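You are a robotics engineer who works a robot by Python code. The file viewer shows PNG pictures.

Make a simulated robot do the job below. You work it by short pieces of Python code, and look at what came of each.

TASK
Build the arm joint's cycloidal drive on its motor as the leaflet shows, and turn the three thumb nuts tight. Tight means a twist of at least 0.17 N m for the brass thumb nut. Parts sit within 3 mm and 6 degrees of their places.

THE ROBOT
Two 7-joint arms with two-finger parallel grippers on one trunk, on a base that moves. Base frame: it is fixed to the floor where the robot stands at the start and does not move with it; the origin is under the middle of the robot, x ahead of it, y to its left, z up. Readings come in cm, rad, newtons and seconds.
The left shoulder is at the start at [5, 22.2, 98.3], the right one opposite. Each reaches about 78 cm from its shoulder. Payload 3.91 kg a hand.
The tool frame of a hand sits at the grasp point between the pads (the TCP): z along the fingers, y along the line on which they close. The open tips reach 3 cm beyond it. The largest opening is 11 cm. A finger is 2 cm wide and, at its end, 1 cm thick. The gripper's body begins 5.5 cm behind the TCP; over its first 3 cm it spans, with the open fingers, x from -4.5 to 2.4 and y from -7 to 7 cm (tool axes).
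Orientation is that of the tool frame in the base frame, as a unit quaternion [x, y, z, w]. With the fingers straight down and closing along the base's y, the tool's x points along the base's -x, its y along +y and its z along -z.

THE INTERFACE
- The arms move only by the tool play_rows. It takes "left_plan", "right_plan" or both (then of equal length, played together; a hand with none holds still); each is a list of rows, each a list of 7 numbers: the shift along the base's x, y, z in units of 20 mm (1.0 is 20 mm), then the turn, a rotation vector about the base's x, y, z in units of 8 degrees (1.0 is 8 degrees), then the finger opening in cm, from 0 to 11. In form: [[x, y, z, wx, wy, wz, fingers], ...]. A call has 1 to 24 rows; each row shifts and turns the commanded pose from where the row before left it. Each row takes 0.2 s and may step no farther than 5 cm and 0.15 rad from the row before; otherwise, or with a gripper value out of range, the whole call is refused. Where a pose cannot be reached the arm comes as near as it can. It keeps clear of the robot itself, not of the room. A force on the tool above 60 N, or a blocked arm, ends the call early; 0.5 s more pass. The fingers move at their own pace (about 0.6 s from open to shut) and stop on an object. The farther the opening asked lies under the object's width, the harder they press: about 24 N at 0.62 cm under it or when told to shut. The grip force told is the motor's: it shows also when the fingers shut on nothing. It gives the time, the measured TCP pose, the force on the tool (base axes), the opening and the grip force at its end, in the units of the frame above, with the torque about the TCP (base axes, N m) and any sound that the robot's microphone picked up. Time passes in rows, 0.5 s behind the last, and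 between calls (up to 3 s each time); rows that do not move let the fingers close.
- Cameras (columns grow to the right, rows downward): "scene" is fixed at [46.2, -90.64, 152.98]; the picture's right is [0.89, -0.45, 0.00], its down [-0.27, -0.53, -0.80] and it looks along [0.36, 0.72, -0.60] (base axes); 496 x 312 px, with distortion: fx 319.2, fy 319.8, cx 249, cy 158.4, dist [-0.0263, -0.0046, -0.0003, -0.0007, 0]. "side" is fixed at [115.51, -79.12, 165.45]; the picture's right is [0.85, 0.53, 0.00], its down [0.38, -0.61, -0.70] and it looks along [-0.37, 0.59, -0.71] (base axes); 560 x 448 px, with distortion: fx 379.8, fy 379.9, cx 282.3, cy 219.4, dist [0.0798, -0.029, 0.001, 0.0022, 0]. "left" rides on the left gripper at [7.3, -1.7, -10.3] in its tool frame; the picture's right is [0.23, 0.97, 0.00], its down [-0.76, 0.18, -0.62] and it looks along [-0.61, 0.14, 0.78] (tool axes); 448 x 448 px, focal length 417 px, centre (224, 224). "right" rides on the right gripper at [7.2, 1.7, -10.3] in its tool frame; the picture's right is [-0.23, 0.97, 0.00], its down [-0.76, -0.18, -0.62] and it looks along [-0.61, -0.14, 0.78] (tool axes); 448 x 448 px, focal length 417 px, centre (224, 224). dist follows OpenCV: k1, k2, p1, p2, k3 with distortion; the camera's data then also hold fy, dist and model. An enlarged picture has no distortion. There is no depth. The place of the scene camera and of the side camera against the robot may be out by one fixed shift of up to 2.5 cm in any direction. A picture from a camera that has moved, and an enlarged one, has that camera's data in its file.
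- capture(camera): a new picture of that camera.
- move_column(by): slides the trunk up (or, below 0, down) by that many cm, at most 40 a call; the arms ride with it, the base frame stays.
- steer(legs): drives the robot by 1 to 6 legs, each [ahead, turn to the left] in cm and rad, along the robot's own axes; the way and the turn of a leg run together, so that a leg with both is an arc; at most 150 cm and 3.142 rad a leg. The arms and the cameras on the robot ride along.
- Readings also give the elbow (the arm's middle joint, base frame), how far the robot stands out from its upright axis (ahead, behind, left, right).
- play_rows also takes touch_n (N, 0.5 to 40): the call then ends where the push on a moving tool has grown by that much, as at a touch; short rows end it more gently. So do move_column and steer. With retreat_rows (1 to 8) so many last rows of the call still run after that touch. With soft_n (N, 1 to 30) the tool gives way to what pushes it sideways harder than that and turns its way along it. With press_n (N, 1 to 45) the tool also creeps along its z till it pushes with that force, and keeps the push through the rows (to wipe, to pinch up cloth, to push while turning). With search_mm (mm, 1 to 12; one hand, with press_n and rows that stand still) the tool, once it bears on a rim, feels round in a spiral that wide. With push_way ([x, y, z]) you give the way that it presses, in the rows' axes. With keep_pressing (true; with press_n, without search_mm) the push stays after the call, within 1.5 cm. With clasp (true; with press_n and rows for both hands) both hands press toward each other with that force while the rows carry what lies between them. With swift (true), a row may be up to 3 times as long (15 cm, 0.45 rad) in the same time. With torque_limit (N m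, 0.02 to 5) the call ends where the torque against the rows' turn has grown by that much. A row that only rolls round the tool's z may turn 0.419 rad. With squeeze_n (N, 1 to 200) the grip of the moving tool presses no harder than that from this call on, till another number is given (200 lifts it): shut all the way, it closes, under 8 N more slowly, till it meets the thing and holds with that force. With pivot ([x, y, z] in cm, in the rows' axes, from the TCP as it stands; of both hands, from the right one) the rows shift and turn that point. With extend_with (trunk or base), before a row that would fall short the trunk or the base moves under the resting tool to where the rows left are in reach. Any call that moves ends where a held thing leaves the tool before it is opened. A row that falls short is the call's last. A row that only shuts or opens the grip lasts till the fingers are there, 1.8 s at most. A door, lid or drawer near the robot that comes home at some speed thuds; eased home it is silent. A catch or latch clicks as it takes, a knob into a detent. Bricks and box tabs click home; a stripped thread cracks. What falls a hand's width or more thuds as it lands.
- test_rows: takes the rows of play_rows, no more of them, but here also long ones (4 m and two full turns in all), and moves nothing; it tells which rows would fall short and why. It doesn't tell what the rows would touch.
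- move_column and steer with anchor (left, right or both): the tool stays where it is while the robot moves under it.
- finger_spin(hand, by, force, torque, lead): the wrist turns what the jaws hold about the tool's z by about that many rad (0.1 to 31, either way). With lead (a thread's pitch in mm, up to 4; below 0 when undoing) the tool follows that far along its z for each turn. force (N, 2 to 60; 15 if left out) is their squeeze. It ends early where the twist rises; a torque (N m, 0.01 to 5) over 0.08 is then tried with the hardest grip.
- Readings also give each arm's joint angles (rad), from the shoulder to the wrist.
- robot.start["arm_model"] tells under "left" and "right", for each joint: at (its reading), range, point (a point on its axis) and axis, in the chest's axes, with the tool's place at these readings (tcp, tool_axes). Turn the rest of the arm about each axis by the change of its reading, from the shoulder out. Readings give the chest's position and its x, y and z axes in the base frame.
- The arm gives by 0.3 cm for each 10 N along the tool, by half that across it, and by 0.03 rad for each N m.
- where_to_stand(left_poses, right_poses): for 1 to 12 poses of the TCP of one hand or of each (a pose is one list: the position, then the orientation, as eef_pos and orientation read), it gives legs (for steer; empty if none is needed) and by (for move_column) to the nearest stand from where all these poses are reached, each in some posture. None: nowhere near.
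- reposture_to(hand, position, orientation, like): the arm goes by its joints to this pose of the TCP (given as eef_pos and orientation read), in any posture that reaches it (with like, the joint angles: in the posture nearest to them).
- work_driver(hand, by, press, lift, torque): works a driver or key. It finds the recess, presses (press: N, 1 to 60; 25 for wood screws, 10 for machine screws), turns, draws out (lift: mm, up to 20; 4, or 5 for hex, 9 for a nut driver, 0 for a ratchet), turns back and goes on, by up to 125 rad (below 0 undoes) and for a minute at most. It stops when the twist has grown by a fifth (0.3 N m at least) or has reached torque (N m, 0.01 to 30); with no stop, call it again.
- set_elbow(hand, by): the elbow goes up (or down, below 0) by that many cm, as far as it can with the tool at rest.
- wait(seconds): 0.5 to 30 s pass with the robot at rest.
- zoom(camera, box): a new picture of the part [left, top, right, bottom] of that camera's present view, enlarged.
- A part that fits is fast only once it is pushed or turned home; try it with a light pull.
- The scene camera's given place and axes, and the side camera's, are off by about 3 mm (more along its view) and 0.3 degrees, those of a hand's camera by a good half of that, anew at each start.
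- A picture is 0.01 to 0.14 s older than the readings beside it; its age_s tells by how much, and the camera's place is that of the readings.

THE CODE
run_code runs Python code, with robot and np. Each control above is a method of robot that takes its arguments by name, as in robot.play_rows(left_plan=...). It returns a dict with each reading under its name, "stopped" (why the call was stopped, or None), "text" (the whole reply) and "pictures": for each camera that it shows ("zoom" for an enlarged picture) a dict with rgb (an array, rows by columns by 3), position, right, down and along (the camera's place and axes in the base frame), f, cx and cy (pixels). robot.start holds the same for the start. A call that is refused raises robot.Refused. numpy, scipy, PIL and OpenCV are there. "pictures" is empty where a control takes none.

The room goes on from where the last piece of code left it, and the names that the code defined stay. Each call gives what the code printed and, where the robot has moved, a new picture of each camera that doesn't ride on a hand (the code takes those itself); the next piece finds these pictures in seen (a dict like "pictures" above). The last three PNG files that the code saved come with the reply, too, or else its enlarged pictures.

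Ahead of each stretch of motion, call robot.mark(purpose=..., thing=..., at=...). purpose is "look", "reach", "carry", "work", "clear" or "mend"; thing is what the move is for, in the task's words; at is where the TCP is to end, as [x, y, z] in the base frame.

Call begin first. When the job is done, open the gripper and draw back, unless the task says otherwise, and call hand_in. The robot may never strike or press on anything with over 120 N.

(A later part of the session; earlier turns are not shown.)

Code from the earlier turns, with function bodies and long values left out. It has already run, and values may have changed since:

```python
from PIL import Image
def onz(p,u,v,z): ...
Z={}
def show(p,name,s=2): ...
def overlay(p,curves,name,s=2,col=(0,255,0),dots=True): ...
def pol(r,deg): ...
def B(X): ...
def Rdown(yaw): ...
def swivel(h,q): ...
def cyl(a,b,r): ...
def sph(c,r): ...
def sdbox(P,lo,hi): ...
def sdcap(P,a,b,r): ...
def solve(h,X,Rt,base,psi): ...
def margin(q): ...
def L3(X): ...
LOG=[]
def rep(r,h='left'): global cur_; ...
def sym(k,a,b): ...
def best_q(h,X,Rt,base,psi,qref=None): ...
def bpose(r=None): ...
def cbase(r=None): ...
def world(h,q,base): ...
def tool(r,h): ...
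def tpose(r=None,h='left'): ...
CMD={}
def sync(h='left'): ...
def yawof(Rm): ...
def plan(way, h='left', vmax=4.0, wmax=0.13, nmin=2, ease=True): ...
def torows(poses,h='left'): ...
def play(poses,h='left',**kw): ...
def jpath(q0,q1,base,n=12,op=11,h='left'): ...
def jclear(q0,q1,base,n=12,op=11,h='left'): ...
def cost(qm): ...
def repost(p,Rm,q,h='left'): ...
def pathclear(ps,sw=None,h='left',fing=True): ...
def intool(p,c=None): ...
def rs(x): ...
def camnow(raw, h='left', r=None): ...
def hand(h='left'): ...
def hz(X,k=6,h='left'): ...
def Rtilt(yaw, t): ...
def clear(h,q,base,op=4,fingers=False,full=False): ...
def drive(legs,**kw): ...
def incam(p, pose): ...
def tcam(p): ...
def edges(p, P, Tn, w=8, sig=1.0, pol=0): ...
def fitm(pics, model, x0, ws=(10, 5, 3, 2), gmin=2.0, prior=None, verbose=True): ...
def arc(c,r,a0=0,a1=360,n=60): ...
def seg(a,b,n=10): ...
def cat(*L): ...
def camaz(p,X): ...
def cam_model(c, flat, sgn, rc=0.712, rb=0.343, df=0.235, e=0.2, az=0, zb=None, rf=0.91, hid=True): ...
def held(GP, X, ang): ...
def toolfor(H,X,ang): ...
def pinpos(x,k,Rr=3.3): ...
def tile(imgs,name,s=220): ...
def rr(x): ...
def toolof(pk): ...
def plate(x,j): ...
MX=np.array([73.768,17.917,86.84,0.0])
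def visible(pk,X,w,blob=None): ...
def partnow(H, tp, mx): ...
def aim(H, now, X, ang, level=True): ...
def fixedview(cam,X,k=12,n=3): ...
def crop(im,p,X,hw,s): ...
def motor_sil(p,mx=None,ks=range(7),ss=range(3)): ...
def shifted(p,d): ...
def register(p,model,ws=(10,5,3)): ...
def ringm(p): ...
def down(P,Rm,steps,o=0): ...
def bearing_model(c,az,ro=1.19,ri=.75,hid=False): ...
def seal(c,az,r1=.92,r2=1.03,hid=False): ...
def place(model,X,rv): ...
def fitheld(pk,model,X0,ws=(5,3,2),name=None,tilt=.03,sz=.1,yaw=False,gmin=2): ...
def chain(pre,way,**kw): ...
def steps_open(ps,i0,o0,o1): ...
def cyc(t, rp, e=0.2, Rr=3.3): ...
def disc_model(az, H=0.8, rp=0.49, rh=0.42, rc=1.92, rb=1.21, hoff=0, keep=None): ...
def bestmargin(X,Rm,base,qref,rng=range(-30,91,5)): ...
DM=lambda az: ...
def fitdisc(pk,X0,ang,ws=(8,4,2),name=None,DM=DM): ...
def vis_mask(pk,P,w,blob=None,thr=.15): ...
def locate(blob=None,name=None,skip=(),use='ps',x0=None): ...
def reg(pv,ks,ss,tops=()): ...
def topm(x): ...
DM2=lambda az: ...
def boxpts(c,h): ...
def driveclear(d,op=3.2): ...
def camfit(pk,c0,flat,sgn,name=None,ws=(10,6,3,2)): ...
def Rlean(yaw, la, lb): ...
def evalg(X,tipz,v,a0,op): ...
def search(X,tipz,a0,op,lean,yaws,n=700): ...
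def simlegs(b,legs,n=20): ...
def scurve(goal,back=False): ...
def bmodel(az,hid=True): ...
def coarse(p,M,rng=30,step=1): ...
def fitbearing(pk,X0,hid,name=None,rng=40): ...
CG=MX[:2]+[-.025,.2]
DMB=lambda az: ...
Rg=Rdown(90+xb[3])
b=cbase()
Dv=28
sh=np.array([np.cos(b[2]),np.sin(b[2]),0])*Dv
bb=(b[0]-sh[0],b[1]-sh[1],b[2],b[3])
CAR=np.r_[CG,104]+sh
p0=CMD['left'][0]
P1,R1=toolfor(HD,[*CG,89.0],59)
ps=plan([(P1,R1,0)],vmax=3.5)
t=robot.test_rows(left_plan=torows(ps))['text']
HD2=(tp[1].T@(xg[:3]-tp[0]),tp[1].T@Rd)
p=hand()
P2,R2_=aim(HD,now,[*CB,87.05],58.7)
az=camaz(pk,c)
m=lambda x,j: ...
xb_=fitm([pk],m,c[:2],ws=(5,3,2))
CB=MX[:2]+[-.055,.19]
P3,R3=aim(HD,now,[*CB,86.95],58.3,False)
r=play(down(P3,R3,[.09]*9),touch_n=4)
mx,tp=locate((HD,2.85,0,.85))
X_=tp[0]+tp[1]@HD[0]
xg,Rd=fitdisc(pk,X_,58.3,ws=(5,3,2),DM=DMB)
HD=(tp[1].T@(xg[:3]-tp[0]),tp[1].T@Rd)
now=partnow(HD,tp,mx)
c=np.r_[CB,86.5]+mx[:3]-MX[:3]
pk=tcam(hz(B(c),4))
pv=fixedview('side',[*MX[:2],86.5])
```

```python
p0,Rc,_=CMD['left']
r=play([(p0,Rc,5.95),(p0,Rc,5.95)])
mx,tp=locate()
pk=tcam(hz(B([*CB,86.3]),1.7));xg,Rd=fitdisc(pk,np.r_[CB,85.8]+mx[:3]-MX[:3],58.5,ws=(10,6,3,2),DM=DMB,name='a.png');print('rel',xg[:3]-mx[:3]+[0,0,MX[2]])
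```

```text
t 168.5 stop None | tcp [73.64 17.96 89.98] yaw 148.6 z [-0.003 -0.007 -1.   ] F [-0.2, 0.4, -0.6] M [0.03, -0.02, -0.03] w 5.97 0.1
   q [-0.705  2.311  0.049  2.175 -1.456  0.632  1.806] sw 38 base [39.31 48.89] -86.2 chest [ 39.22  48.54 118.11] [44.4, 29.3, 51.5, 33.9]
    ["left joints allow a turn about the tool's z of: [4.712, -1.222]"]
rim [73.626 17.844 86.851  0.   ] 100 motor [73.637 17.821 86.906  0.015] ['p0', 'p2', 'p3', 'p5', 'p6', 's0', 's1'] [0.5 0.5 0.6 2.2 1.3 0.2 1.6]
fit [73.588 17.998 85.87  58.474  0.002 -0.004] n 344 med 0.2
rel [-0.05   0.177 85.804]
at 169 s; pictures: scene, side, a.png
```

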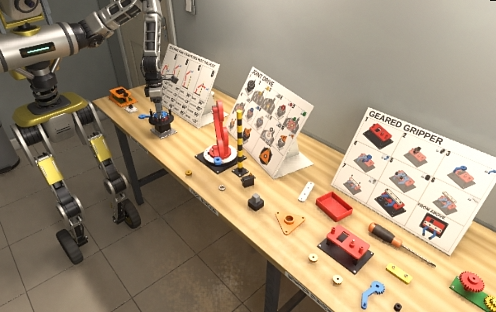

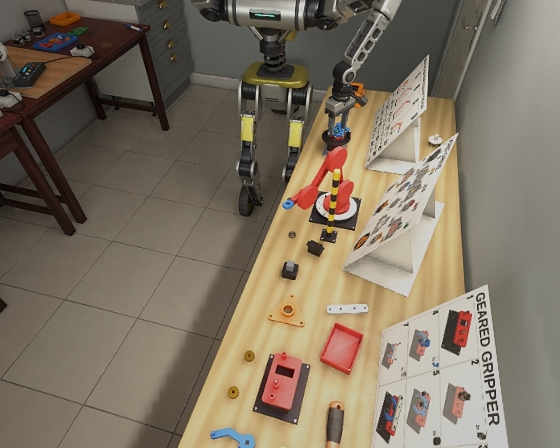

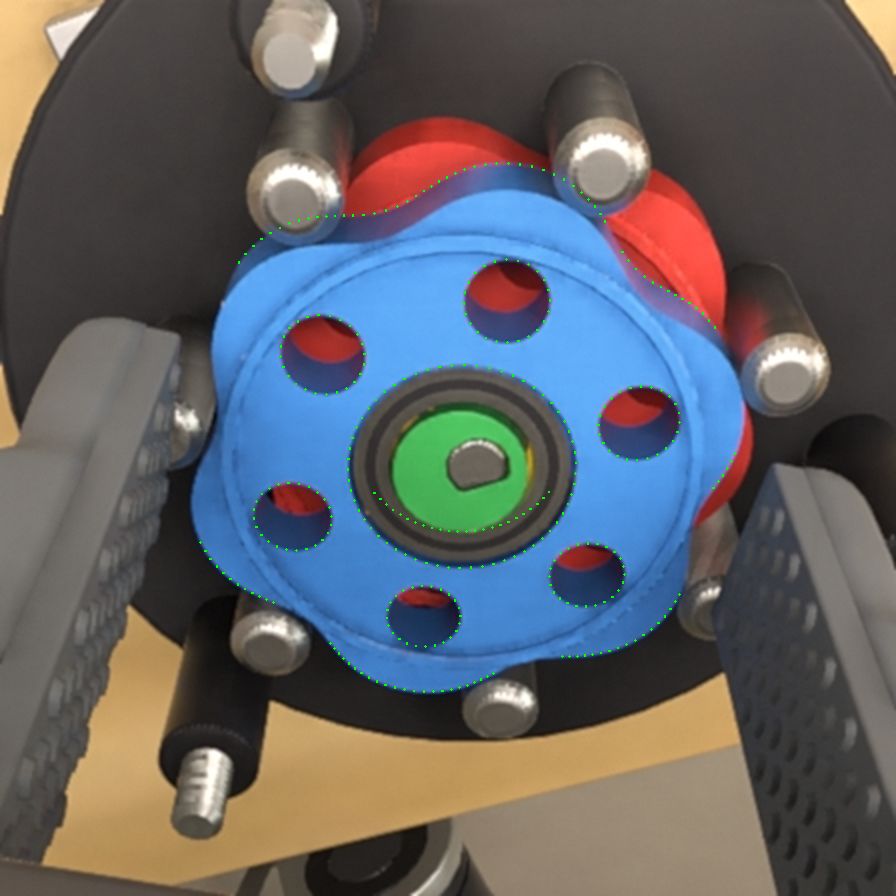

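```python
BLUE=xg.copy();BLUE[:3]=xg[:3]-mx[:3]+MX[:3]
pvF=fixedview('side',[110.9,32.3,80]);pF=Z['fl1']
def fl_model(p,c,zt,rp,th,zs,rs):
    az=camaz(p,c);L=[arc((*c,zt),rp,az+100,az+140,12),arc((*c,zt),rp,az+215,az+260,12),arc((*c,zt-th),rp,az-60,az+60,30),arc((*c,zs-.12),rs,az+110,az+250,20)]
    for sg in(-90,90):L.append(seg(np.r_[c+pol(rs,az+sg),zt+.5],np.r_[c+pol(rs,az+sg),zs-.3],10))
    return cat(*L)
m=lambda x,j:fl_model((pF,pvF)[j],x[:2]+(x[7:9] if j else 0),*x[2:7])
xf=fitm([pF,pvF],m,[110.9,32.3,80.0,2.58,.45,82.1,.72,0,0],ws=(12,8,5,3,2),prior=lambda x:x[7:9]/.02)
a=overlay(pF,[m(xf,0)[0]],None).crop((100,100,800,800));b_=overlay(pvF,[m(xf,1)[0]],None,3);b_=crop(b_,pvF,[110.9,32.3,80],350,3)
im=Image.new('RGB',(1400,700));im.paste(a,(0,0));im.paste(b_,(700,0));im.save('a.png')
```

```text
fit [110.939  32.42   79.97    2.599   0.455  82.094   0.727   0.087   0.001] n 190 med 0.2
at 169 s; pictures: a.png
```

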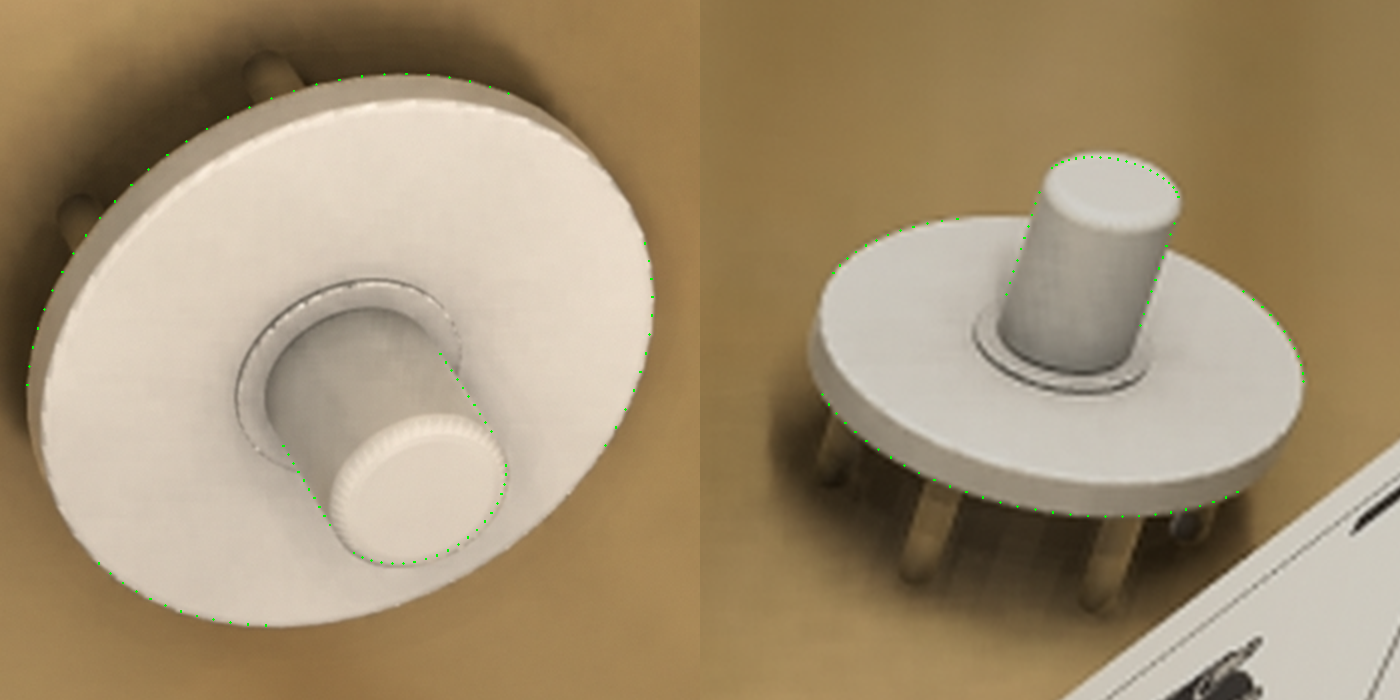

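```python
import inspect
from PIL import Image
Image.fromarray(seen['side']['rgb']).save('side.png')
```

```text
at 169 s; pictures: side.png
```

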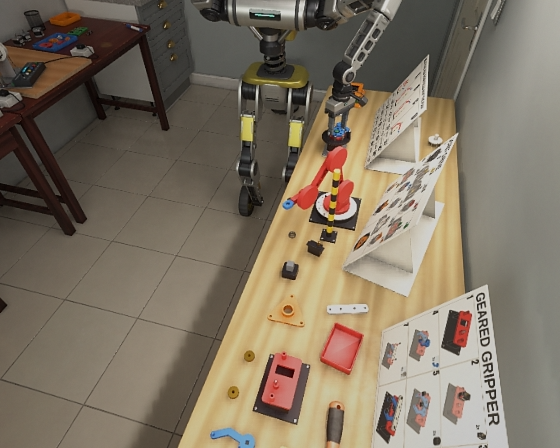

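```python
Image.fromarray(seen['scene']['rgb']).save('scene.png')
```

```text
at 169 s; pictures: scene.png
```

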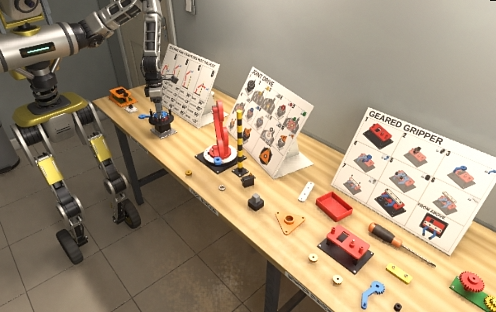

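```python
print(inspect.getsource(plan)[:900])
p=robot.zoom(camera='scene',box=[228,62,318,172])['pictures']['zoom'];show(p,'leaf.png',2)
pf=fixedview('side',[110.94,32.42,79.5],k=14,n=4);show(pf,'fl_side.png',2)
print(pf['position'],xf)
print(list(Z.keys()))
show(Z['fl1'],'fl1.png',2)
```

```text
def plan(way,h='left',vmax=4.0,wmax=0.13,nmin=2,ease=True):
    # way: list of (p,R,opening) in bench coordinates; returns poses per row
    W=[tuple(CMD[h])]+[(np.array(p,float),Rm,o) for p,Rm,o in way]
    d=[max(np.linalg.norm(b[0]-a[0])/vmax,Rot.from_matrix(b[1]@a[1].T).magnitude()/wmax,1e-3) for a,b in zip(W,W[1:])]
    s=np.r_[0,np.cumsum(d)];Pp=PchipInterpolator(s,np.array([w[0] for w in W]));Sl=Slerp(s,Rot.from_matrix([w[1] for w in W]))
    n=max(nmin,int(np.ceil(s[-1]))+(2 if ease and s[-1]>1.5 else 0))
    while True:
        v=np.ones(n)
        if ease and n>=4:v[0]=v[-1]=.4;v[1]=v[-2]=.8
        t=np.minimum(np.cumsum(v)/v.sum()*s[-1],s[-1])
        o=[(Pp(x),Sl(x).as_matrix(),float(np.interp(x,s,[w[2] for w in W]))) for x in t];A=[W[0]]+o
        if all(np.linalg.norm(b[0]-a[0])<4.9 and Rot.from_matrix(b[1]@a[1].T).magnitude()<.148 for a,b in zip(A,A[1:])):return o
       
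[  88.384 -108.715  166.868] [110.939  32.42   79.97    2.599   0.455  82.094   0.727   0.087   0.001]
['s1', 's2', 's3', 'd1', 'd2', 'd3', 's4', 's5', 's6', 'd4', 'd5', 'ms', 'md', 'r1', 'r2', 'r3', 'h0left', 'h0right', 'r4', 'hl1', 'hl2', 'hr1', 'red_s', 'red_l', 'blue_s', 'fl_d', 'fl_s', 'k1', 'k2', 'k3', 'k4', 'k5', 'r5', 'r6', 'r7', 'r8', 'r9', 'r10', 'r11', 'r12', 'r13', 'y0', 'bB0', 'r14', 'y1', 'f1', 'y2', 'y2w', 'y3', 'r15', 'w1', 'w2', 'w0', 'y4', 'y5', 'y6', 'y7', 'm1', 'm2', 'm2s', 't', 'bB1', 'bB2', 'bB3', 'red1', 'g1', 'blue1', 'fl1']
at 169 s; pictures: leaf.png, fl_side.png, fl1.png
```

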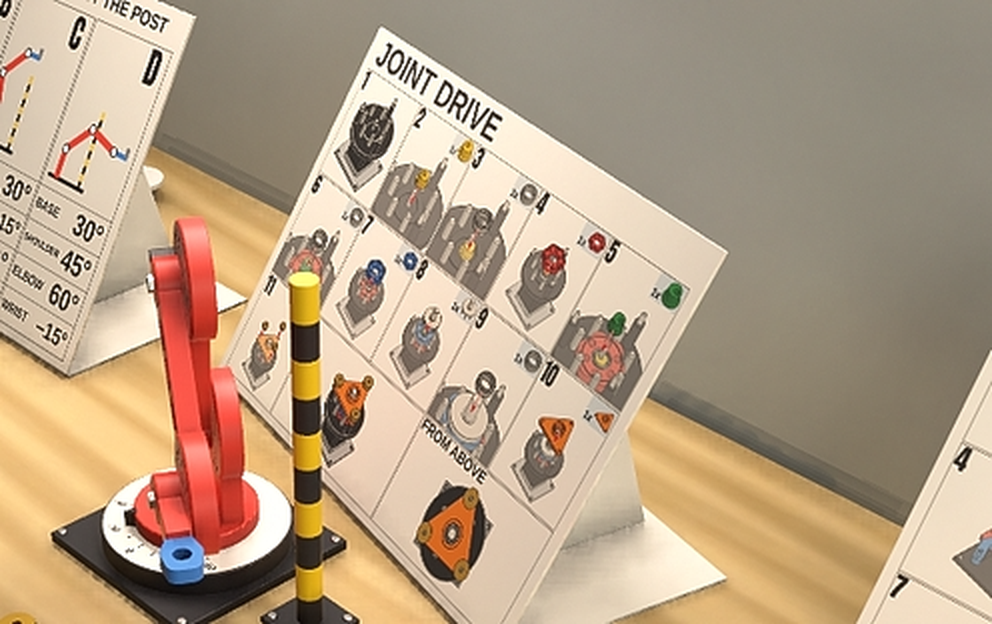

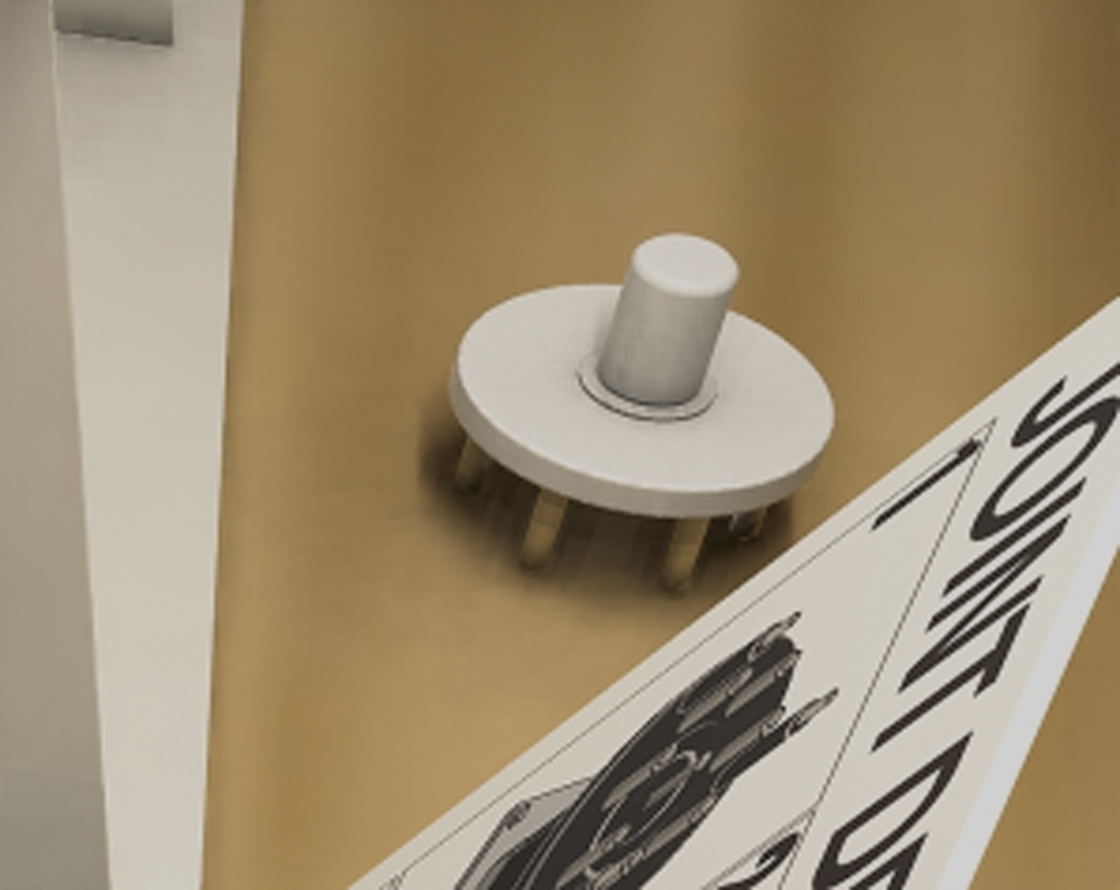

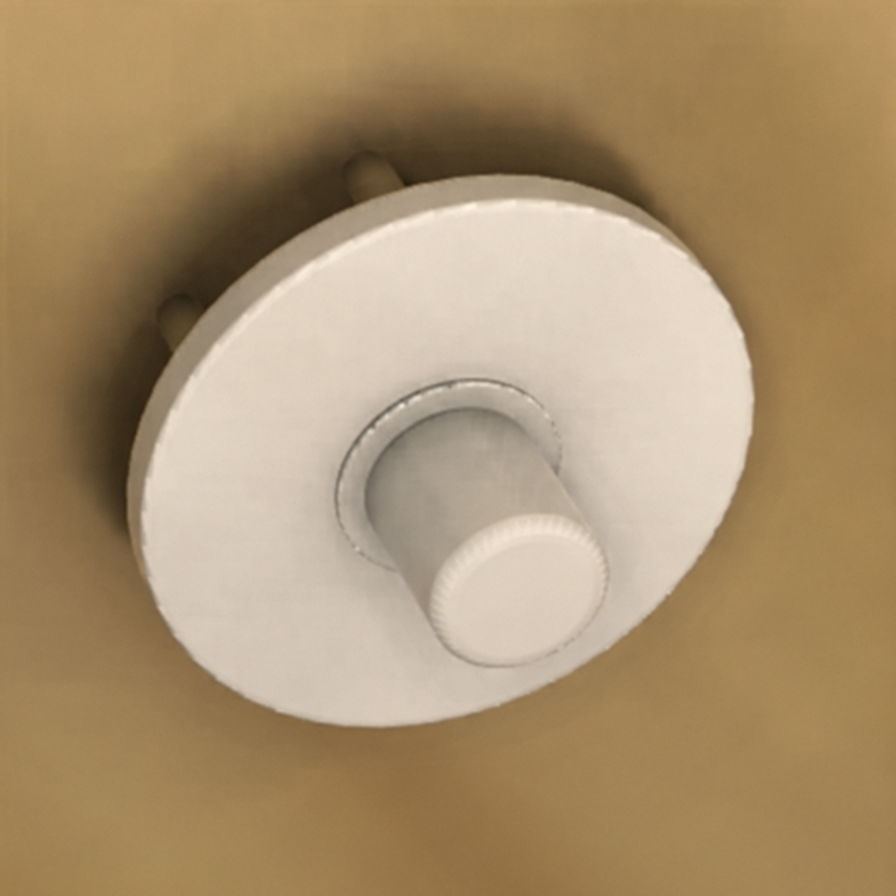

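```python
p1=Z['fl1'];print(p1['position'])
def pinmodel(p,c,yaw,ks,r=1.94,rp=.2,z0=78.1,z1=78.9):
    L=[]
    for k in ks:
        cc=np.array(c[:2])+pol(r,yaw+60*k);az=camaz(p,cc)
        for sg in(-90,90):L.append(seg(np.r_[cc+pol(rp,az+sg),z0],np.r_[cc+pol(rp,az+sg),z1],8))
    return cat(*L)
# plate in the side picture
xs=fitm([pf],lambda x,j:fl_model(pf,x[:2],79.97,2.6,.455,82.094,.727),[110.94,32.42],ws=(12,6,3,2))
for uv in [(470,478),(538,560),(678,580),(744,528)]:
    X=onz(pf,uv[0]/2,uv[1]/2,78.04);d=X[:2]-xs;print(np.hypot(*d).round(3),np.degrees(np.arctan2(d[1],d[0])).round(1)%60,np.degrees(np.arctan2(d[1],d[0])).round(1))
for uv in [(180,317),(366,175)]:
    X=onz(p1,uv[0]/2,uv[1]/2,78.04);d=X[:2]-xf[:2];print(np.hypot(*d).round(3),np.degrees(np.arctan2(d[1],d[0])).round(1)%60,np.degrees(np.arctan2(d[1],d[0])).round(1))
```

```text
[107.018   5.007 118.669]
fit [111.026  32.422] n 94 med 0.22
1.92 59.900000000000006 179.9
2.083 3.0 -117.0
2.08 58.4 -61.6
1.915 53.0 -7.0
1.951 58.9 -61.1
1.945 59.599999999999994 -120.4
at 169 s; pictures: none, as the robot has not moved
```

```python
y1=fitm([pf],lambda x,j:pinmodel(pf,xs,x[0],[4,5],r=x[1],rp=x[2],z0=78.2,z1=79.0),[0,1.94,.22],ws=(5,3,2),gmin=.7,prior=lambda x:np.r_[(x[1]-1.94)/.05])
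y2=fitm([p1],lambda x,j:pinmodel(p1,xf[:2],x[0],[4,5],r=x[1],rp=x[2],z0=78.05,z1=78.4),[-.7,1.94,.22],ws=(5,3,2),gmin=.7,prior=lambda x:np.r_[(x[1]-1.94)/.05])
a=overlay(pf,[pinmodel(pf,xs,y1[0],range(3,7),r=y1[1],rp=y1[2],z0=78.0,z1=79.)[0],fl_model(pf,xs,79.97,2.6,.455,82.094,.727)[0]],'a.png')
b=overlay(p1,[pinmodel(p1,xf[:2],y2[0],[4,5],r=y2[1],rp=y2[2],z0=78.0,z1=78.4)[0]],'b.png')
for bb in (49,45,40,35,30):
  for zc in (118.1,122):
    base=(39.3+(49-bb)*np.cos(np.radians(-86.2)),bb,np.radians(-86.2),zc)
    for yaw in (65,95,125,150):
        o=[]
        for z in (113,100,84):
            r=[]
            for sw in (0,10,20,30,38):
                c=[q for q in solve('left',np.array([110.94,32.42,z]),Rdown(yaw),base,np.radians(sw)) if q[5]>0 and q[1]>1.3 and q[0]<1.5]
                if c:q=max(c,key=margin);r.append('%d:%.2f/%.1f'%(sw,margin(q),clear('left',q,base,4,True)[0]))
            o.append(r)
        print(bb,zc,yaw,o[0],o[2])
```

```text
fit [-0.942  1.939  0.2  ] n 33 med 0.19
fit [-0.688  1.934  0.2  ] n 31 med 0.16
49 118.1 65 ['0:0.16/4.6', '10:0.20/4.6', '20:0.25/4.6', '30:0.30/4.6', '38:0.34/4.6'] ['0:0.18/1.6', '10:0.30/1.4', '20:0.45/1.2', '30:0.67/0.9', '38:0.88/0.7']
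49 118.1 95 ['0:0.16/5.0', '10:0.20/5.0', '20:0.25/5.0', '30:0.30/5.0', '38:0.34/5.0'] ['0:0.18/1.6', '10:0.30/1.4', '20:0.45/1.2', '30:0.67/0.9', '38:0.88/0.7']
49 118.1 125 ['0:0.16/1.5', '10:0.20/1.5', '20:0.25/1.5', '30:0.30/1.5', '38:0.34/1.5'] ['0:0.18/1.5', '10:0.30/1.4', '20:0.45/1.2', '30:0.67/0.9', '38:0.88/0.7']
49 118.1 150 ['0:0.16/-0.2', '10:0.20/-0.2', '20:0.25/-0.2', '30:0.30/-0.2', '38:0.34/-0.2'] ['0:0.18/-0.2', '10:0.30/-0.2', '20:0.45/-0.2', '30:0.67/-0.2', '38:0.88/-0.2']
49 122 65 ['0:0.20/4.6', '10:0.24/4.6', '20:0.29/4.6', '30:0.34/4.6', '38:0.39/4.6'] []
49 122 95 ['0:0.20/5.0', '10:0.24/5.0', '20:0.29/5.0', '30:0.34/5.0', '38:0.39/5.0'] []
49 122 125 ['0:0.20/1.5', '10:0.24/1.5', '20:0.29/1.5', '30:0.34/1.5', '38:0.39/1.5'] []
49 122 150 ['0:0.20/-0.2', '10:0.24/-0.2', '20:0.29/-0.2', '30:0.34/-0.2', '38:0.39/-0.2'] []
45 118.1 65 ['0:0.14/4.6', '10:0.17/4.6', '20:0.21/4.6', '30:0.26/4.6', '38:0.29/4.6'] ['0:0.38/2.0', '10:0.58/1.7', '20:0.77/1.5', '30:0.81/1.2', '38:0.83/0.9']
45 118.1 95 ['0:0.14/5.0', '10:0.17/5.0', '20:0.21/5.0', '30:0.26/5.0', '38:0.29/5.0'] ['0:0.38/2.0', '10:0.58/1.7', '20:0.77/1.5', '30:0.81/1.2', '38:0.83/0.9']
45 118.1 125 ['0:0.14/1.5', '10:0.17/1.5', '20:0.21/1.5', '30:0.26/1.5', '38:0.29/1.5'] ['0:0.38/1.5', '10:0.58/1.5', '20:0.77/1.5', '30:0.81/1.2', '38:0.83/0.9']
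45 118.1 150 ['0:0.14/-0.2', '10:0.17/-0.2', '20:0.21/-0.2', '30:0.26/-0.2', '38:0.29/-0.2'] ['0:0.38/-0.2', '10:0.58/-0.2', '20:0.77/-0.2', '30:0.81/-0.2', '38:0.83/-0.2']
45 122 65 ['0:0.18/4.6', '10:0.22/4.6', '20:0.26/4.6', '30:0.30/4.6', '38:0.34/4.6'] ['0:0.07/2.1', '10:0.23/1.9', '20:0.46/1.6', '30:0.92/1.3', '38:0.68/1.1']
45 122 95 ['0:0.18/5.0', '10:0.22/5.0', '20:0.26/5.0', '30:0.30/5.0', '38:0.34/5.0'] ['0:0.07/2.1', '10:0.23/1.9', '20:0.46/1.6', '30:0.92/1.3', '38:0.68/1.1']
45 122 125 ['0:0.18/1.5', '10:0.22/1.5', '20:0.26/1.5', '30:0.30/1.5', '38:0.34/1.5'] ['0:0.07/1.5', '10:0.23/1.5', '20:0.46/1.5', '30:0.92/1.3', '38:0.68/1.1']
45 122 150 ['0:0.18/-0.2', '10:0.22/-0.2', '20:0.26/-0.2', '30:0.30/-0.2', '38:0.34/-0.2'] ['0:0.07/-0.2', '10:0.23/-0.2', '20:0.46/-0.2', '30:0.92/-0.2', '38:0.68/-0.2']
40 118.1 65 ['0:0.12/4.6', '10:0.14/4.6', '20:0.17/4.6', '30:0.20/4.6', '38:0.23/4.6'] ['0:0.67/2.5', '10:0.72/2.1', '20:0.75/1.7', '30:0.75/1.3', '38:0.74/1.0']
40 118.1 95 ['0:0.12/5.0', '10:0.14/5.0', '20:0.17/5.0', '30:0.20/5.0', '38:0.23/5.0'] ['0:0.67/2.5', '10:0.72/2.1', '20:0.75/1.7', '30:0.75/1.3', '38:0.74/1.0']
40 118.1 125 ['0:0.12/1.5', '10:0.14/1.5', '20:0.17/1.5', '30:0.20/1.5', '38:0.23/1.5'] ['0:0.67/1.5', '10:0.72/1.5', '20:0.75/1.5', '30:0.75/1.3', '38:0.74/1.0']
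40 118.1 150 ['0:0.12/-0.2', '10:0.14/-0.2', '20:0.17/-0.2', '30:0.20/-0.2', '38:0.23/-0.2'] ['0:0.67/-0.2', '10:0.72/-0.2', '20:0.75/-0.2', '30:0.75/-0.2', '38:0.74/-0.2']
40 122 65 ['0:0.16/4.6', '10:0.19/4.6', '20:0.22/4.6', '30:0.25/4.6', '38:0.28/4.6'] ['0:0.40/2.7', '10:0.77/2.3', '20:0.86/1.9', '30:0.63/1.5', '38:0.37/1.2']
40 122 95 ['0:0.16/5.0', '10:0.19/5.0', '20:0.22/5.0', '30:0.25/5.0', '38:0.28/5.0'] ['0:0.40/2.7', '10:0.77/2.3', '20:0.86/1.9', '30:0.63/1.5', '38:0.37/1.2']
40 122 125 ['0:0.16/1.5', '10:0.19/1.5', '20:0.22/1.5', '30:0.25/1.5', '38:0.28/1.5'] ['0:0.40/1.5', '10:0.77/1.5', '20:0.86/1.5', '30:0.63/1.5', '38:0.37/1.2']
40 122 150 ['0:0.16/-0.2', '10:0.19/-0.2', '20:0.22/-0.2', '30:0.25/-0.2', '38:0.28/-0.2'] ['0:0.40/-0.2', '10:0.77/-0.2', '20:0.86/-0.2', '30:0.63/-0.2', '38:0.37/-0.2']
35 118.1 65 ['0:0.11/4.6', '10:0.12/4.6', '20:0.13/4.6', '30:0.16/4.6', '38:0.18/4.6'] ['0:0.70/2.8', '10:0.71/2.4', '20:0.70/1.9', '30:0.64/1.4', '38:0.56/1.0']
35 118.1 95 ['0:0.11/5.0', '10:0.12/5.0', '20:0.13/5.0', '30:0.16/5.0', '38:0.18/5.0'] ['0:0.70/2.8', '10:0.71/2.4', '20:0.70/1.9', '30:0.64/1.4', '38:0.56/1.0']
35 118.1 125 ['0:0.11/1.5', '10:0.12/1.5', '20:0.13/1.5', '30:0.16/1.5', '38:0.18/1.5'] ['0:0.70/1.5', '10:0.71/1.5', '20:0.70/1.5', '30:0.64/1.4', '38:0.56/1.0']
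35 118.1 150 ['0:0.11/-0.2', '10:0.12/-0.2', '20:0.13/-0.2', '30:0.16/-0.2', '38:0.18/-0.2'] ['0:0.70/-0.2', '10:0.71/-0.2', '20:0.70/-0.2', '30:0.64/-0.2', '38:0.56/-0.2']
35 122 65 ['0:0.16/4.6', '10:0.17/4.6', '20:0.18/4.6', '30:0.20/4.6', '38:0.22/4.6'] ['0:0.82/3.0', '10:0.82/2.6', '20:0.56/2.1', '30:0.36/1.6', '38:0.27/1.3']
35 122 95 ['0:0.16/5.0', '10:0.17/5.0', '20:0.18/5.0', '30:0.20/5.0', '38:0.22/5.0'] ['0:0.82/3.0', '10:0.82/2.6', '20:0.56/2.1', '30:0.36/1.6', '38:0.27/1.3']
35 122 125 ['0:0.16/1.5', '10:0.17/1.5', '20:0.18/1.5', '30:0.20/1.5', '38:0.22/1.5'] ['0:0.82/1.5', '10:0.82/1.5', '20:0.56/1.5', '30:0.36/1.5', '38:0.27/1.3']
35 122 150 ['0:0.16/-0.2', '10:0.17/-0.2', '20:0.18/-0.2', '30:0.20/-0.2', '38:0.22/-0.2'] ['0:0.82/-0.2', '10:0.82/-0.2', '20:0.56/-0.2', '30:0.36/-0.2', '38:0.27/-0.2']
30 118.1 65 ['0:0.11/4.6', '10:0.11/4.6', '20:0.11/4.6', '30:0.12/4.6', '38:0.13/4.6'] ['0:0.70/2.5', '10:0.64/2.6', '20:0.54/2.0', '30:0.47/1.5', '38:0.44/1.0']
30 118.1 95 ['0:0.11/5.0', '10:0.11/5.0', '20:0.11/5.0', '30:0.12/5.0', '38:0.13/5.0'] ['0:0.70/2.5', '10:0.64/2.6', '20:0.54/2.0', '30:0.47/1.5', '38:0.44/1.0']
30 118.1 125 ['0:0.11/1.5', '10:0.11/1.5', '20:0.11/1.5', '30:0.12/1.5', '38:0.13/1.5'] ['0:0.70/1.5', '10:0.64/1.5', '20:0.54/1.5', '30:0.47/1.5', '38:0.44/1.0']
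30 118.1 150 ['0:0.11/-0.2', '10:0.11/-0.2', '20:0.11/-0.2', '30:0.12/-0.2', '38:0.13/-0.2'] ['0:0.70/-0.2', '10:0.64/-0.2', '20:0.54/-0.2', '30:0.47/-0.2', '38:0.44/-0.2']
30 122 65 ['0:0.16/4.6', '10:0.15/4.6', '20:0.15/4.6', '30:0.16/4.6', '38:0.16/4.6'] ['0:0.67/2.7', '10:0.42/2.8', '20:0.28/2.3', '30:0.22/1.7', '38:0.20/1.3']
30 122 95 ['0:0.16/5.0', '10:0.15/5.0', '20:0.15/5.0', '30:0.16/5.0', '38:0.16/5.0'] ['0:0.67/2.7', '10:0.42/2.8', '20:0.28/2.3', '30:0.22/1.7', '38:0.20/1.3']
30 122 125 ['0:0.16/1.5', '10:0.15/1.5', '20:0.15/1.5', '30:0.16/1.5', '38:0.16/1.5'] ['0:0.67/1.5', '10:0.42/1.5', '20:0.28/1.5', '30:0.22/1.5', '38:0.20/1.3']
30 122 150 ['0:0.16/-0.2', '10:0.15/-0.2', '20:0.15/-0.2', '30:0.16/-0.2', '38:0.16/-0.2'] ['0:0.67/-0.2', '10:0.42/-0.2', '20:0.28/-0.2', '30:0.22/-0.2', '38:0.20/-0.2']
at 169 s; pictures: a.png, b.png
```

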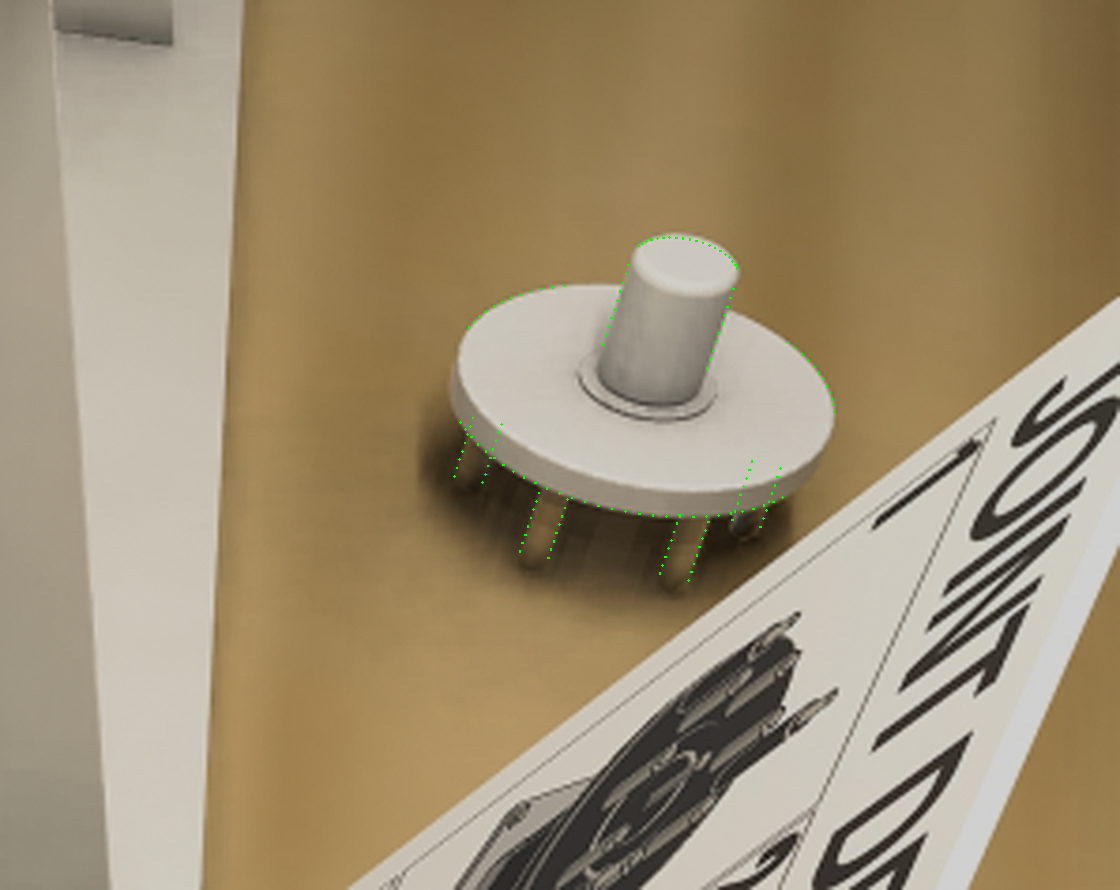

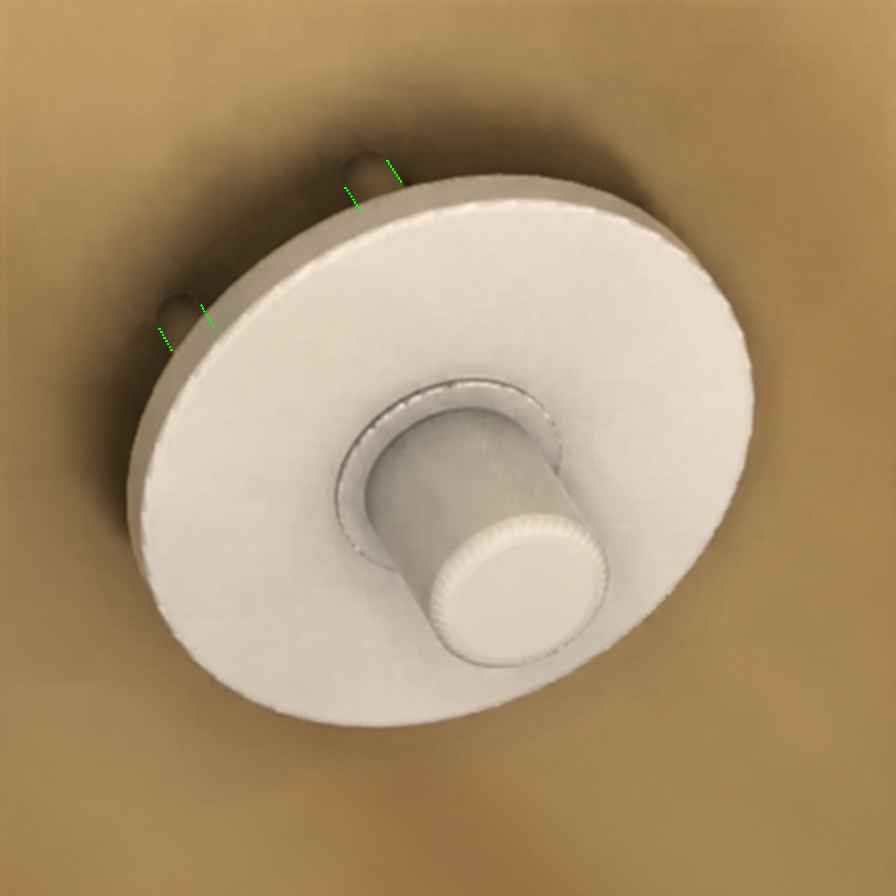

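```python
FC=np.array([110.95,32.42]);FY=-0.8
b0=cbase();print(b0)
for d in (0,3,5,7,9,12):
  for zc in (114,118.1,121):
    base=(b0[0]+d*np.cos(b0[2]),b0[1]+d*np.sin(b0[2]),b0[2],zc);r=[]
    for sw in (0,10,20):
        c=[q for q in solve('left',np.r_[FC,83.8],Rdown(95),base,np.radians(sw)) if q[5]>0 and q[1]>1.3 and q[0]<1.5]
        if c:q=max(c,key=margin);cl=clear('left',q,base,4,True);r.append('%d:%.2f/%.1f%s'%(sw,margin(q),cl[0],cl[1]))
    m=[]
    for z in (91,97,113):
      for sw in (10,25,40):
        c=[q for q in solve('left',np.r_[MX[:2],z],Rdown(124),base,np.radians(sw)) if q[5]>0 and q[1]>1.3 and q[0]<1.5]
        m.append('%.2f'%max(margin(q) for q in c) if c else '-')
    print(d,zc,r,m)
```

```text
(np.float64(39.21822185108551), np.float64(48.53563613304186), np.float64(-1.5064260435599417), np.float64(118.11))
0 114 ['0:0.41/1.2fore:P', '10:0.56/1.1fore:P', '20:0.68/0.8fore:P'] ['-', '0.01', '0.24', '-', '-', '0.17', '-', '-', '0.01']
0 118.1 ['0:0.18/1.5fore:P', '10:0.32/1.3fore:P', '20:0.48/1.1fore:P'] ['-', '0.05', '0.27', '-', '-', '0.22', '-', '-', '0.05']
0 121 ['10:0.04/1.4fore:P', '20:0.12/1.2fore:P'] ['-', '0.07', '0.29', '-', '0.02', '0.25', '-', '-', '0.07']
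3 114 ['0:0.54/1.6fore:P', '10:0.62/1.3fore:P', '20:0.67/1.0fore:P'] ['-', '0.02', '0.20', '-', '-', '0.17', '-', '-', '-']
3 118.1 ['0:0.34/1.8fore:P', '10:0.53/1.6fore:P', '20:0.78/1.3fore:P'] ['-', '0.07', '0.23', '-', '-0.00', '0.19', '-', '-', '0.03']
3 121 ['0:0.11/1.9fore:P', '10:0.27/1.7fore:P', '20:0.50/1.4fore:P'] ['-', '0.10', '0.27', '-', '0.03', '0.20', '-', '-', '0.06']
5 114 ['0:0.57/1.7fore:P', '10:0.62/1.4fore:P', '20:0.67/1.1fore:P'] ['-', '0.03', '0.13', '-', '-', '0.12', '-', '-', '-']
5 118.1 ['0:0.45/2.0fore:P', '10:0.68/1.7fore:P', '20:0.77/1.4fore:P'] ['-', '0.09', '0.16', '-', '0.00', '0.12', '-', '-', '0.00']
5 121 ['0:0.23/2.1fore:P', '10:0.45/1.8fore:P', '20:0.81/1.5fore:P'] ['-', '0.13', '0.20', '-', '0.05', '0.13', '-', '-', '0.04']
7 114 ['0:0.58/1.9fore:P', '10:0.62/1.6fore:P', '20:0.66/1.2fore:P'] ['-', '0.04', '0.06', '-', '-', '0.05', '-', '-', '-']
7 118.1 ['0:0.56/2.2fore:P', '10:0.73/1.9fore:P', '20:0.77/1.5fore:P'] ['-', '0.10', '0.10', '-', '0.01', '0.05', '-', '-', '-']
7 121 ['0:0.36/2.3fore:P', '10:0.66/2.0fore:P', '20:0.85/1.6fore:P'] ['-', '0.14', '0.14', '-', '0.06', '0.07', '-', '-', '0.01']
9 114 ['0:0.59/2.1fore:P', '10:0.62/1.7fore:P', '20:0.64/1.3fore:P'] ['-', '-0.01', '-0.01', '-', '-', '-', '-', '-', '-']
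9 118.1 ['0:0.69/2.4fore:P', '10:0.73/2.0fore:P', '20:0.75/1.6fore:P'] ['-', '0.04', '0.04', '-', '-', '-', '-', '-', '-']
9 121 ['0:0.51/2.5fore:P', '10:0.81/2.1fore:P', '20:0.84/1.7fore:P'] ['-', '0.08', '0.08', '-', '0.00', '0.00', '-', '-', '-']
12 114 ['0:0.60/2.3fore:P', '10:0.61/1.9fore:P', '20:0.62/1.4fore:P'] ['-', '-', '-', '-', '-', '-', '-', '-', '-']
12 118.1 ['0:0.71/2.6fore:P', '10:0.73/2.2fore:P', '20:0.72/1.7fore:P'] ['-', '-', '-', '-', '-', '-', '-', '-', '-']
12 121 ['0:0.77/2.8fore:P', '10:0.81/2.3fore:P', '20:0.74/1.9fore:P'] ['-0.00', '-0.00', '-0.00', '-', '-', '-', '-', '-', '-']
at 169 s; pictures: none, as the robot has not moved
```

```python
for r in LOG:
    try:
        p,Rm=tpose(r)
        if p[0]>100 and p[2]<100:print(r['clock'],p.round(1),'%.0f'%yawof(Rm),clear('left',np.array(r['left_joint angles']),cbase(r),4,False,True),np.round(cbase(r),1),'%.0f'%np.degrees(swivel('left',np.array(r['left_joint angles']))))
    except Exception as e:print('err',e)
print([ (r['clock'],tpose(r)[0].round(1).tolist(),round(np.degrees(swivel('left',np.array(r['left_joint angles']))))) for r in LOG[-18:]])
Image.fromarray(seen['scene']['rgb']).save('scene.png')
```

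```text
19.5 [104.5 -50.3  91.1] 36 {'hand:G': 2.0, 'neck:J': 4.1, 'fore:J': 4.7, 'wrist:J': 4.9} [ 39.6 -46.8  -1.5 117.5] 10
20.9 [106.8 -47.8  84.5] 36 {'fore:J': 1.9, 'wrist:J': 2.1, 'hand:G': 2.4, 'neck:J': 3.2} [ 39.6 -46.7  -1.5 117.9] -7
24.5 [106.7 -47.5  80.9] 36 {'fore:J': 1.5, 'hand:G': 2.7, 'cam:G': 3.2, 'wrist:J': 3.4} [ 39.6 -46.7  -1.5 117.9] -5
26.4 [115.1 -47.6  84.2] 18 {'cam:G': 1.5, 'hand:wall': 1.6, 'wrist:G': 2.3, 'neck:G': 3.9} [ 39.6 -46.7  -1.5 117.9] 1
27.7 [115.1 -47.5  81.4] 18 {'cam:G': 1.6, 'hand:wall': 1.7, 'fore:J': 2.6, 'wrist:G': 2.8} [ 39.6 -46.7  -1.5 117.9] 6
29.0 [115.1 -47.4  81.2] 18 {'hand:wall': 1.7, 'cam:G': 1.8, 'fore:J': 2.5, 'wrist:G': 3.0} [ 39.6 -46.7  -1.5 117.9] 5
124.6 [114.   10.   85.3] 30 {'hand:wall': 2.5, 'cam:J': 3.0, 'fore:P': 5.0, 'wrist:J': 6.7} [ 40.7  13.   -1.5 118.2] 3
126.0 [114.2  10.2  81.1] 30 {'hand:wall': 2.3, 'fore:P': 2.4, 'cam:J': 3.5, 'fore0:P': 6.2} [ 40.7  13.   -1.5 118.2] 2
127.1 [114.2  10.2  81.1] 30 {'hand:wall': 2.2, 'fore:P': 2.4, 'cam:J': 3.6, 'fore0:P': 6.2} [ 40.7  13.   -1.5 118.2] 2
152.6 [112.1  17.4  85.3] 96 {'hand:wall': 3.7, 'fore:P': 4.0, 'wrist:P': 6.4, 'neck:P': 6.5} [ 41.1  20.4  -1.5 117.9] 8
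154.0 [112.   17.4  81.5] 96 {'fore:P': 1.8, 'hand:wall': 3.8, 'hand:P': 5.8, 'wrist:P': 7.1} [ 41.1  20.3  -1.5 117.9] 8
154.8 [112.   17.4  81.5] 96 {'fore:P': 1.8, 'hand:wall': 3.8, 'hand:P': 5.8, 'wrist:P': 7.1} [ 41.1  20.3  -1.5 117.9] 8
[(127.1, [114.2, 10.2, 81.1], 2), (131.8, [74.7, -17.8, 109.8], 52), (134.2, [73.6, 17.7, 109.8], 52), (136.7, [73.9, 18.1, 93.5], 42), (138.2, [73.7, 18.0, 90.3], 38), (141.4, [73.7, 18.0, 89.2], 37), (145.4, [110.9, 45.3, 109.1], 72), (147.4, [110.9, 45.4, 109.2], 8), (149.7, [112.1, 19.8, 109.1], 8), (152.6, [112.1, 17.4, 85.3], 8), (154.0, [112.0, 17.4, 81.5], 8), (154.8, [112.0, 17.4, 81.5], 8), (159.7, [75.6, -9.7, 104.0], 49), (161.5, [73.9, 18.5, 104.0], 49), (163.7, [73.9, 17.9, 92.4], 39), (165.1, [73.7, 18.0, 90.6], 39), (167.7, [73.6, 18.0, 90.0], 38), (168.5, [73.6, 18.0, 90.0], 38)]
at 169 s; pictures: scene.png
```

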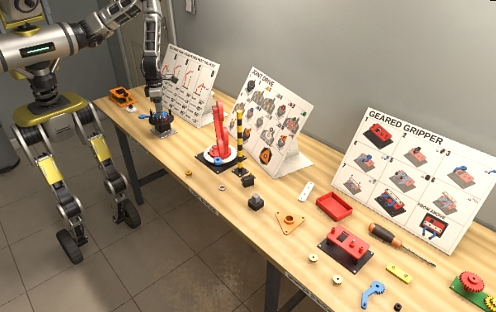

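```python
p,Rc,o=CMD['left']
robot.mark(purpose='clear',thing='blue disc',at=[float(v) for v in B(p+[0,0,7])])
ps=plan([(p+[0,0,7],Rc,o)],vmax=3.0)
r=play(ps)
mx,tp=locate(None,'loc.png')
pk=tcam(hz(B(np.r_[MX[:2],86.6]),3));Z['blue2']=pk;show(pk,'blue2.png',2)
```

```text
t 170.0 stop None | tcp [73.73 17.93 96.89] yaw 148.6 z [-0.003 -0.007 -1.   ] F [-0.5, 0.6, 0.6] M [-0.01, -0.04, -0.01] w 5.97 0.1
   q [-0.414  2.276  0.017  2.225 -1.253  0.827  1.651] sw 45 base [39.32 48.89] -86.2 chest [ 39.21  48.52 118.11] [44.5, 29.3, 52.3, 33.9]
    ["left joints allow a turn about the tool's z of: [4.712, -1.571]"]
rim [73.664 17.866 86.791  0.   ] 110 motor [73.676 17.837 86.908  0.046] ['p0', 'p1', 'p2', 'p3', 'p4', 'p5', 'p6', 's1', 's2'] [0.1 0.5 0.4 0.2 0.3 0.5 0.3 0.6 0.6]
at 170 s; pictures: scene, side, loc.png, blue2.png
```

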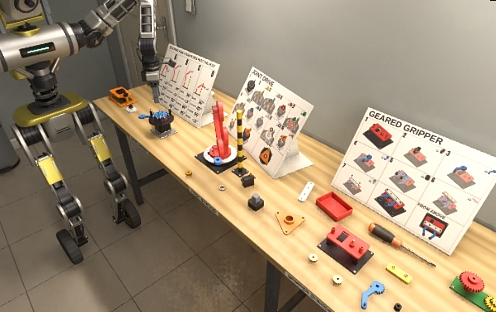

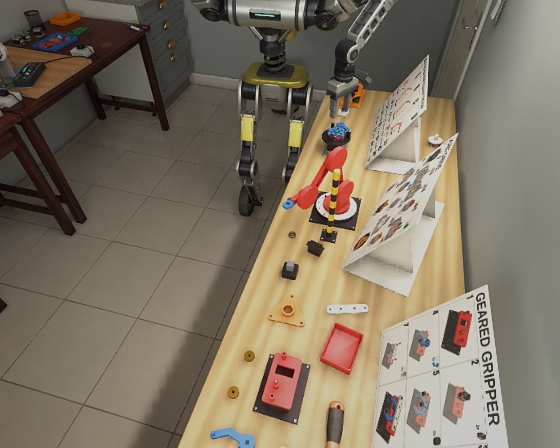

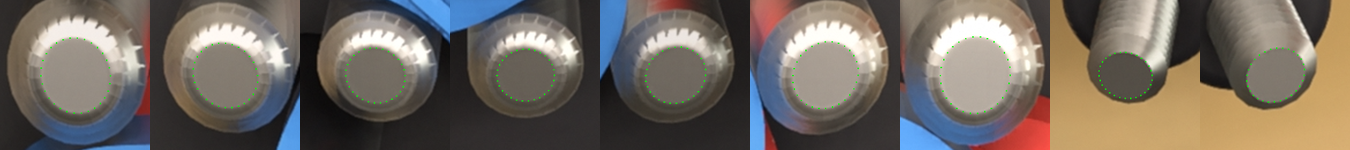

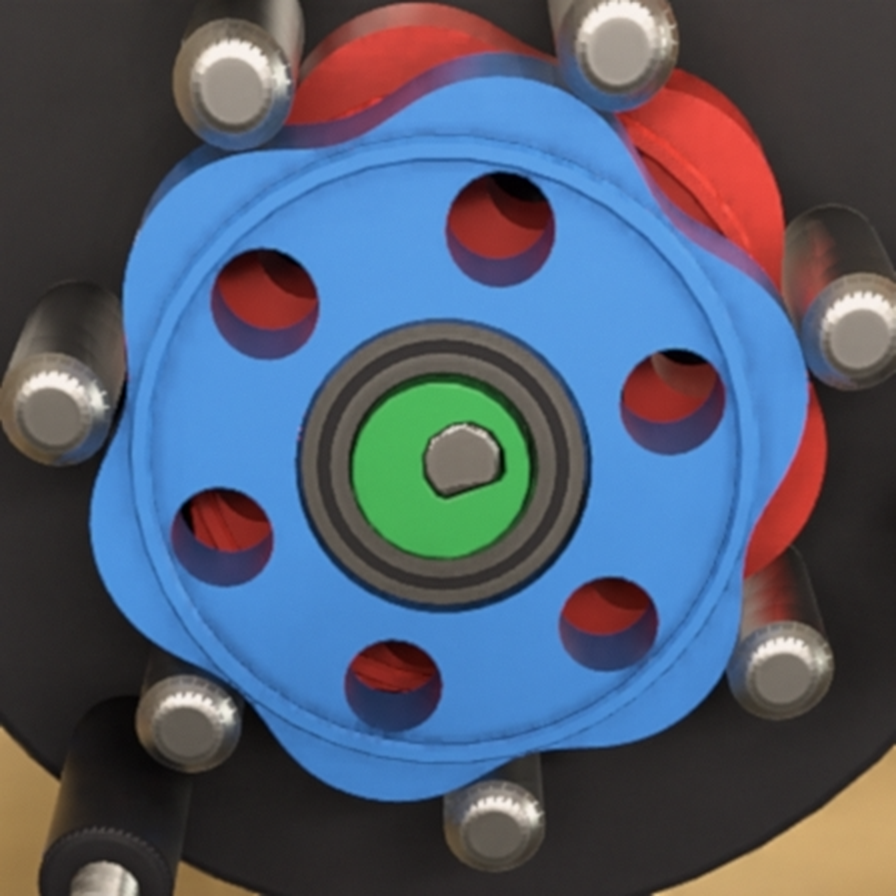

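```python
zt=86.59+mx[2]-MX[2]
hm=lambda x,j:cat(*[arc(np.r_[x[:2]+pol(x[3],x[2]+60*k),zt],x[4],n=24) for k in range(6)])
xb=fitm([pk],hm,[mx[0]-.05,mx[1]+.177,28.5,1.938,.426],ws=(8,5,3,2))
print('blue',xb[:2]-mx[:2],xb[2]-mx[3],xb[3:])
overlay(pk,[hm(xb,0)[0]],'a.png')
b0=cbase();d=4.5
base=(b0[0]+d*np.cos(b0[2]),b0[1]+d*np.sin(b0[2]),b0[2],b0[3])
def qat(X,Rm,base,sw):
    c=[q for q in solve('left',np.array(X,float),Rm,base,np.radians(sw)) if q[5]>0 and q[1]>1.3 and q[0]<1.5]
    return max(c,key=margin) if c else None
for X0,y0,s0 in [((78,20,104),140,50),((82,24,108),130,55),((86,26,110),120,55)]:
  for X1 in [(111,32.4,109),(111,32.4,106)]:
    q0=qat(X0,Rdown(y0),base,s0);q1=qat(X1,Rdown(95),base,8)
    print(X0,X1,q0.round(2),q1.round(2),margin(q0).round(2),margin(q1).round(2),jclear(q0,q1,base,24,4),{k:round(v,1) for k,v in jpath(q0,q1,base).items()})
```

```text
fit [73.625 18.008 28.57   1.933  0.424] n 144 med 0.06
blue [-0.051  0.171] 28.524091386181574 [1.933 0.424]
Traceback (most recent call last):
  File "code117", line 14, in <module>
    print(X0,X1,q0.round(2),q1.round(2),margin(q0).round(2),margin(q1).round(2),jclear(q0,q1,base,24,4),{k:round(v,1) for k,v in jpath(q0,q1,base).items()})
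                                        ^^^^^^^^^^^^^^^^
AttributeError: 'float' object has no attribute 'round'
at 170 s; pictures: a.png
```

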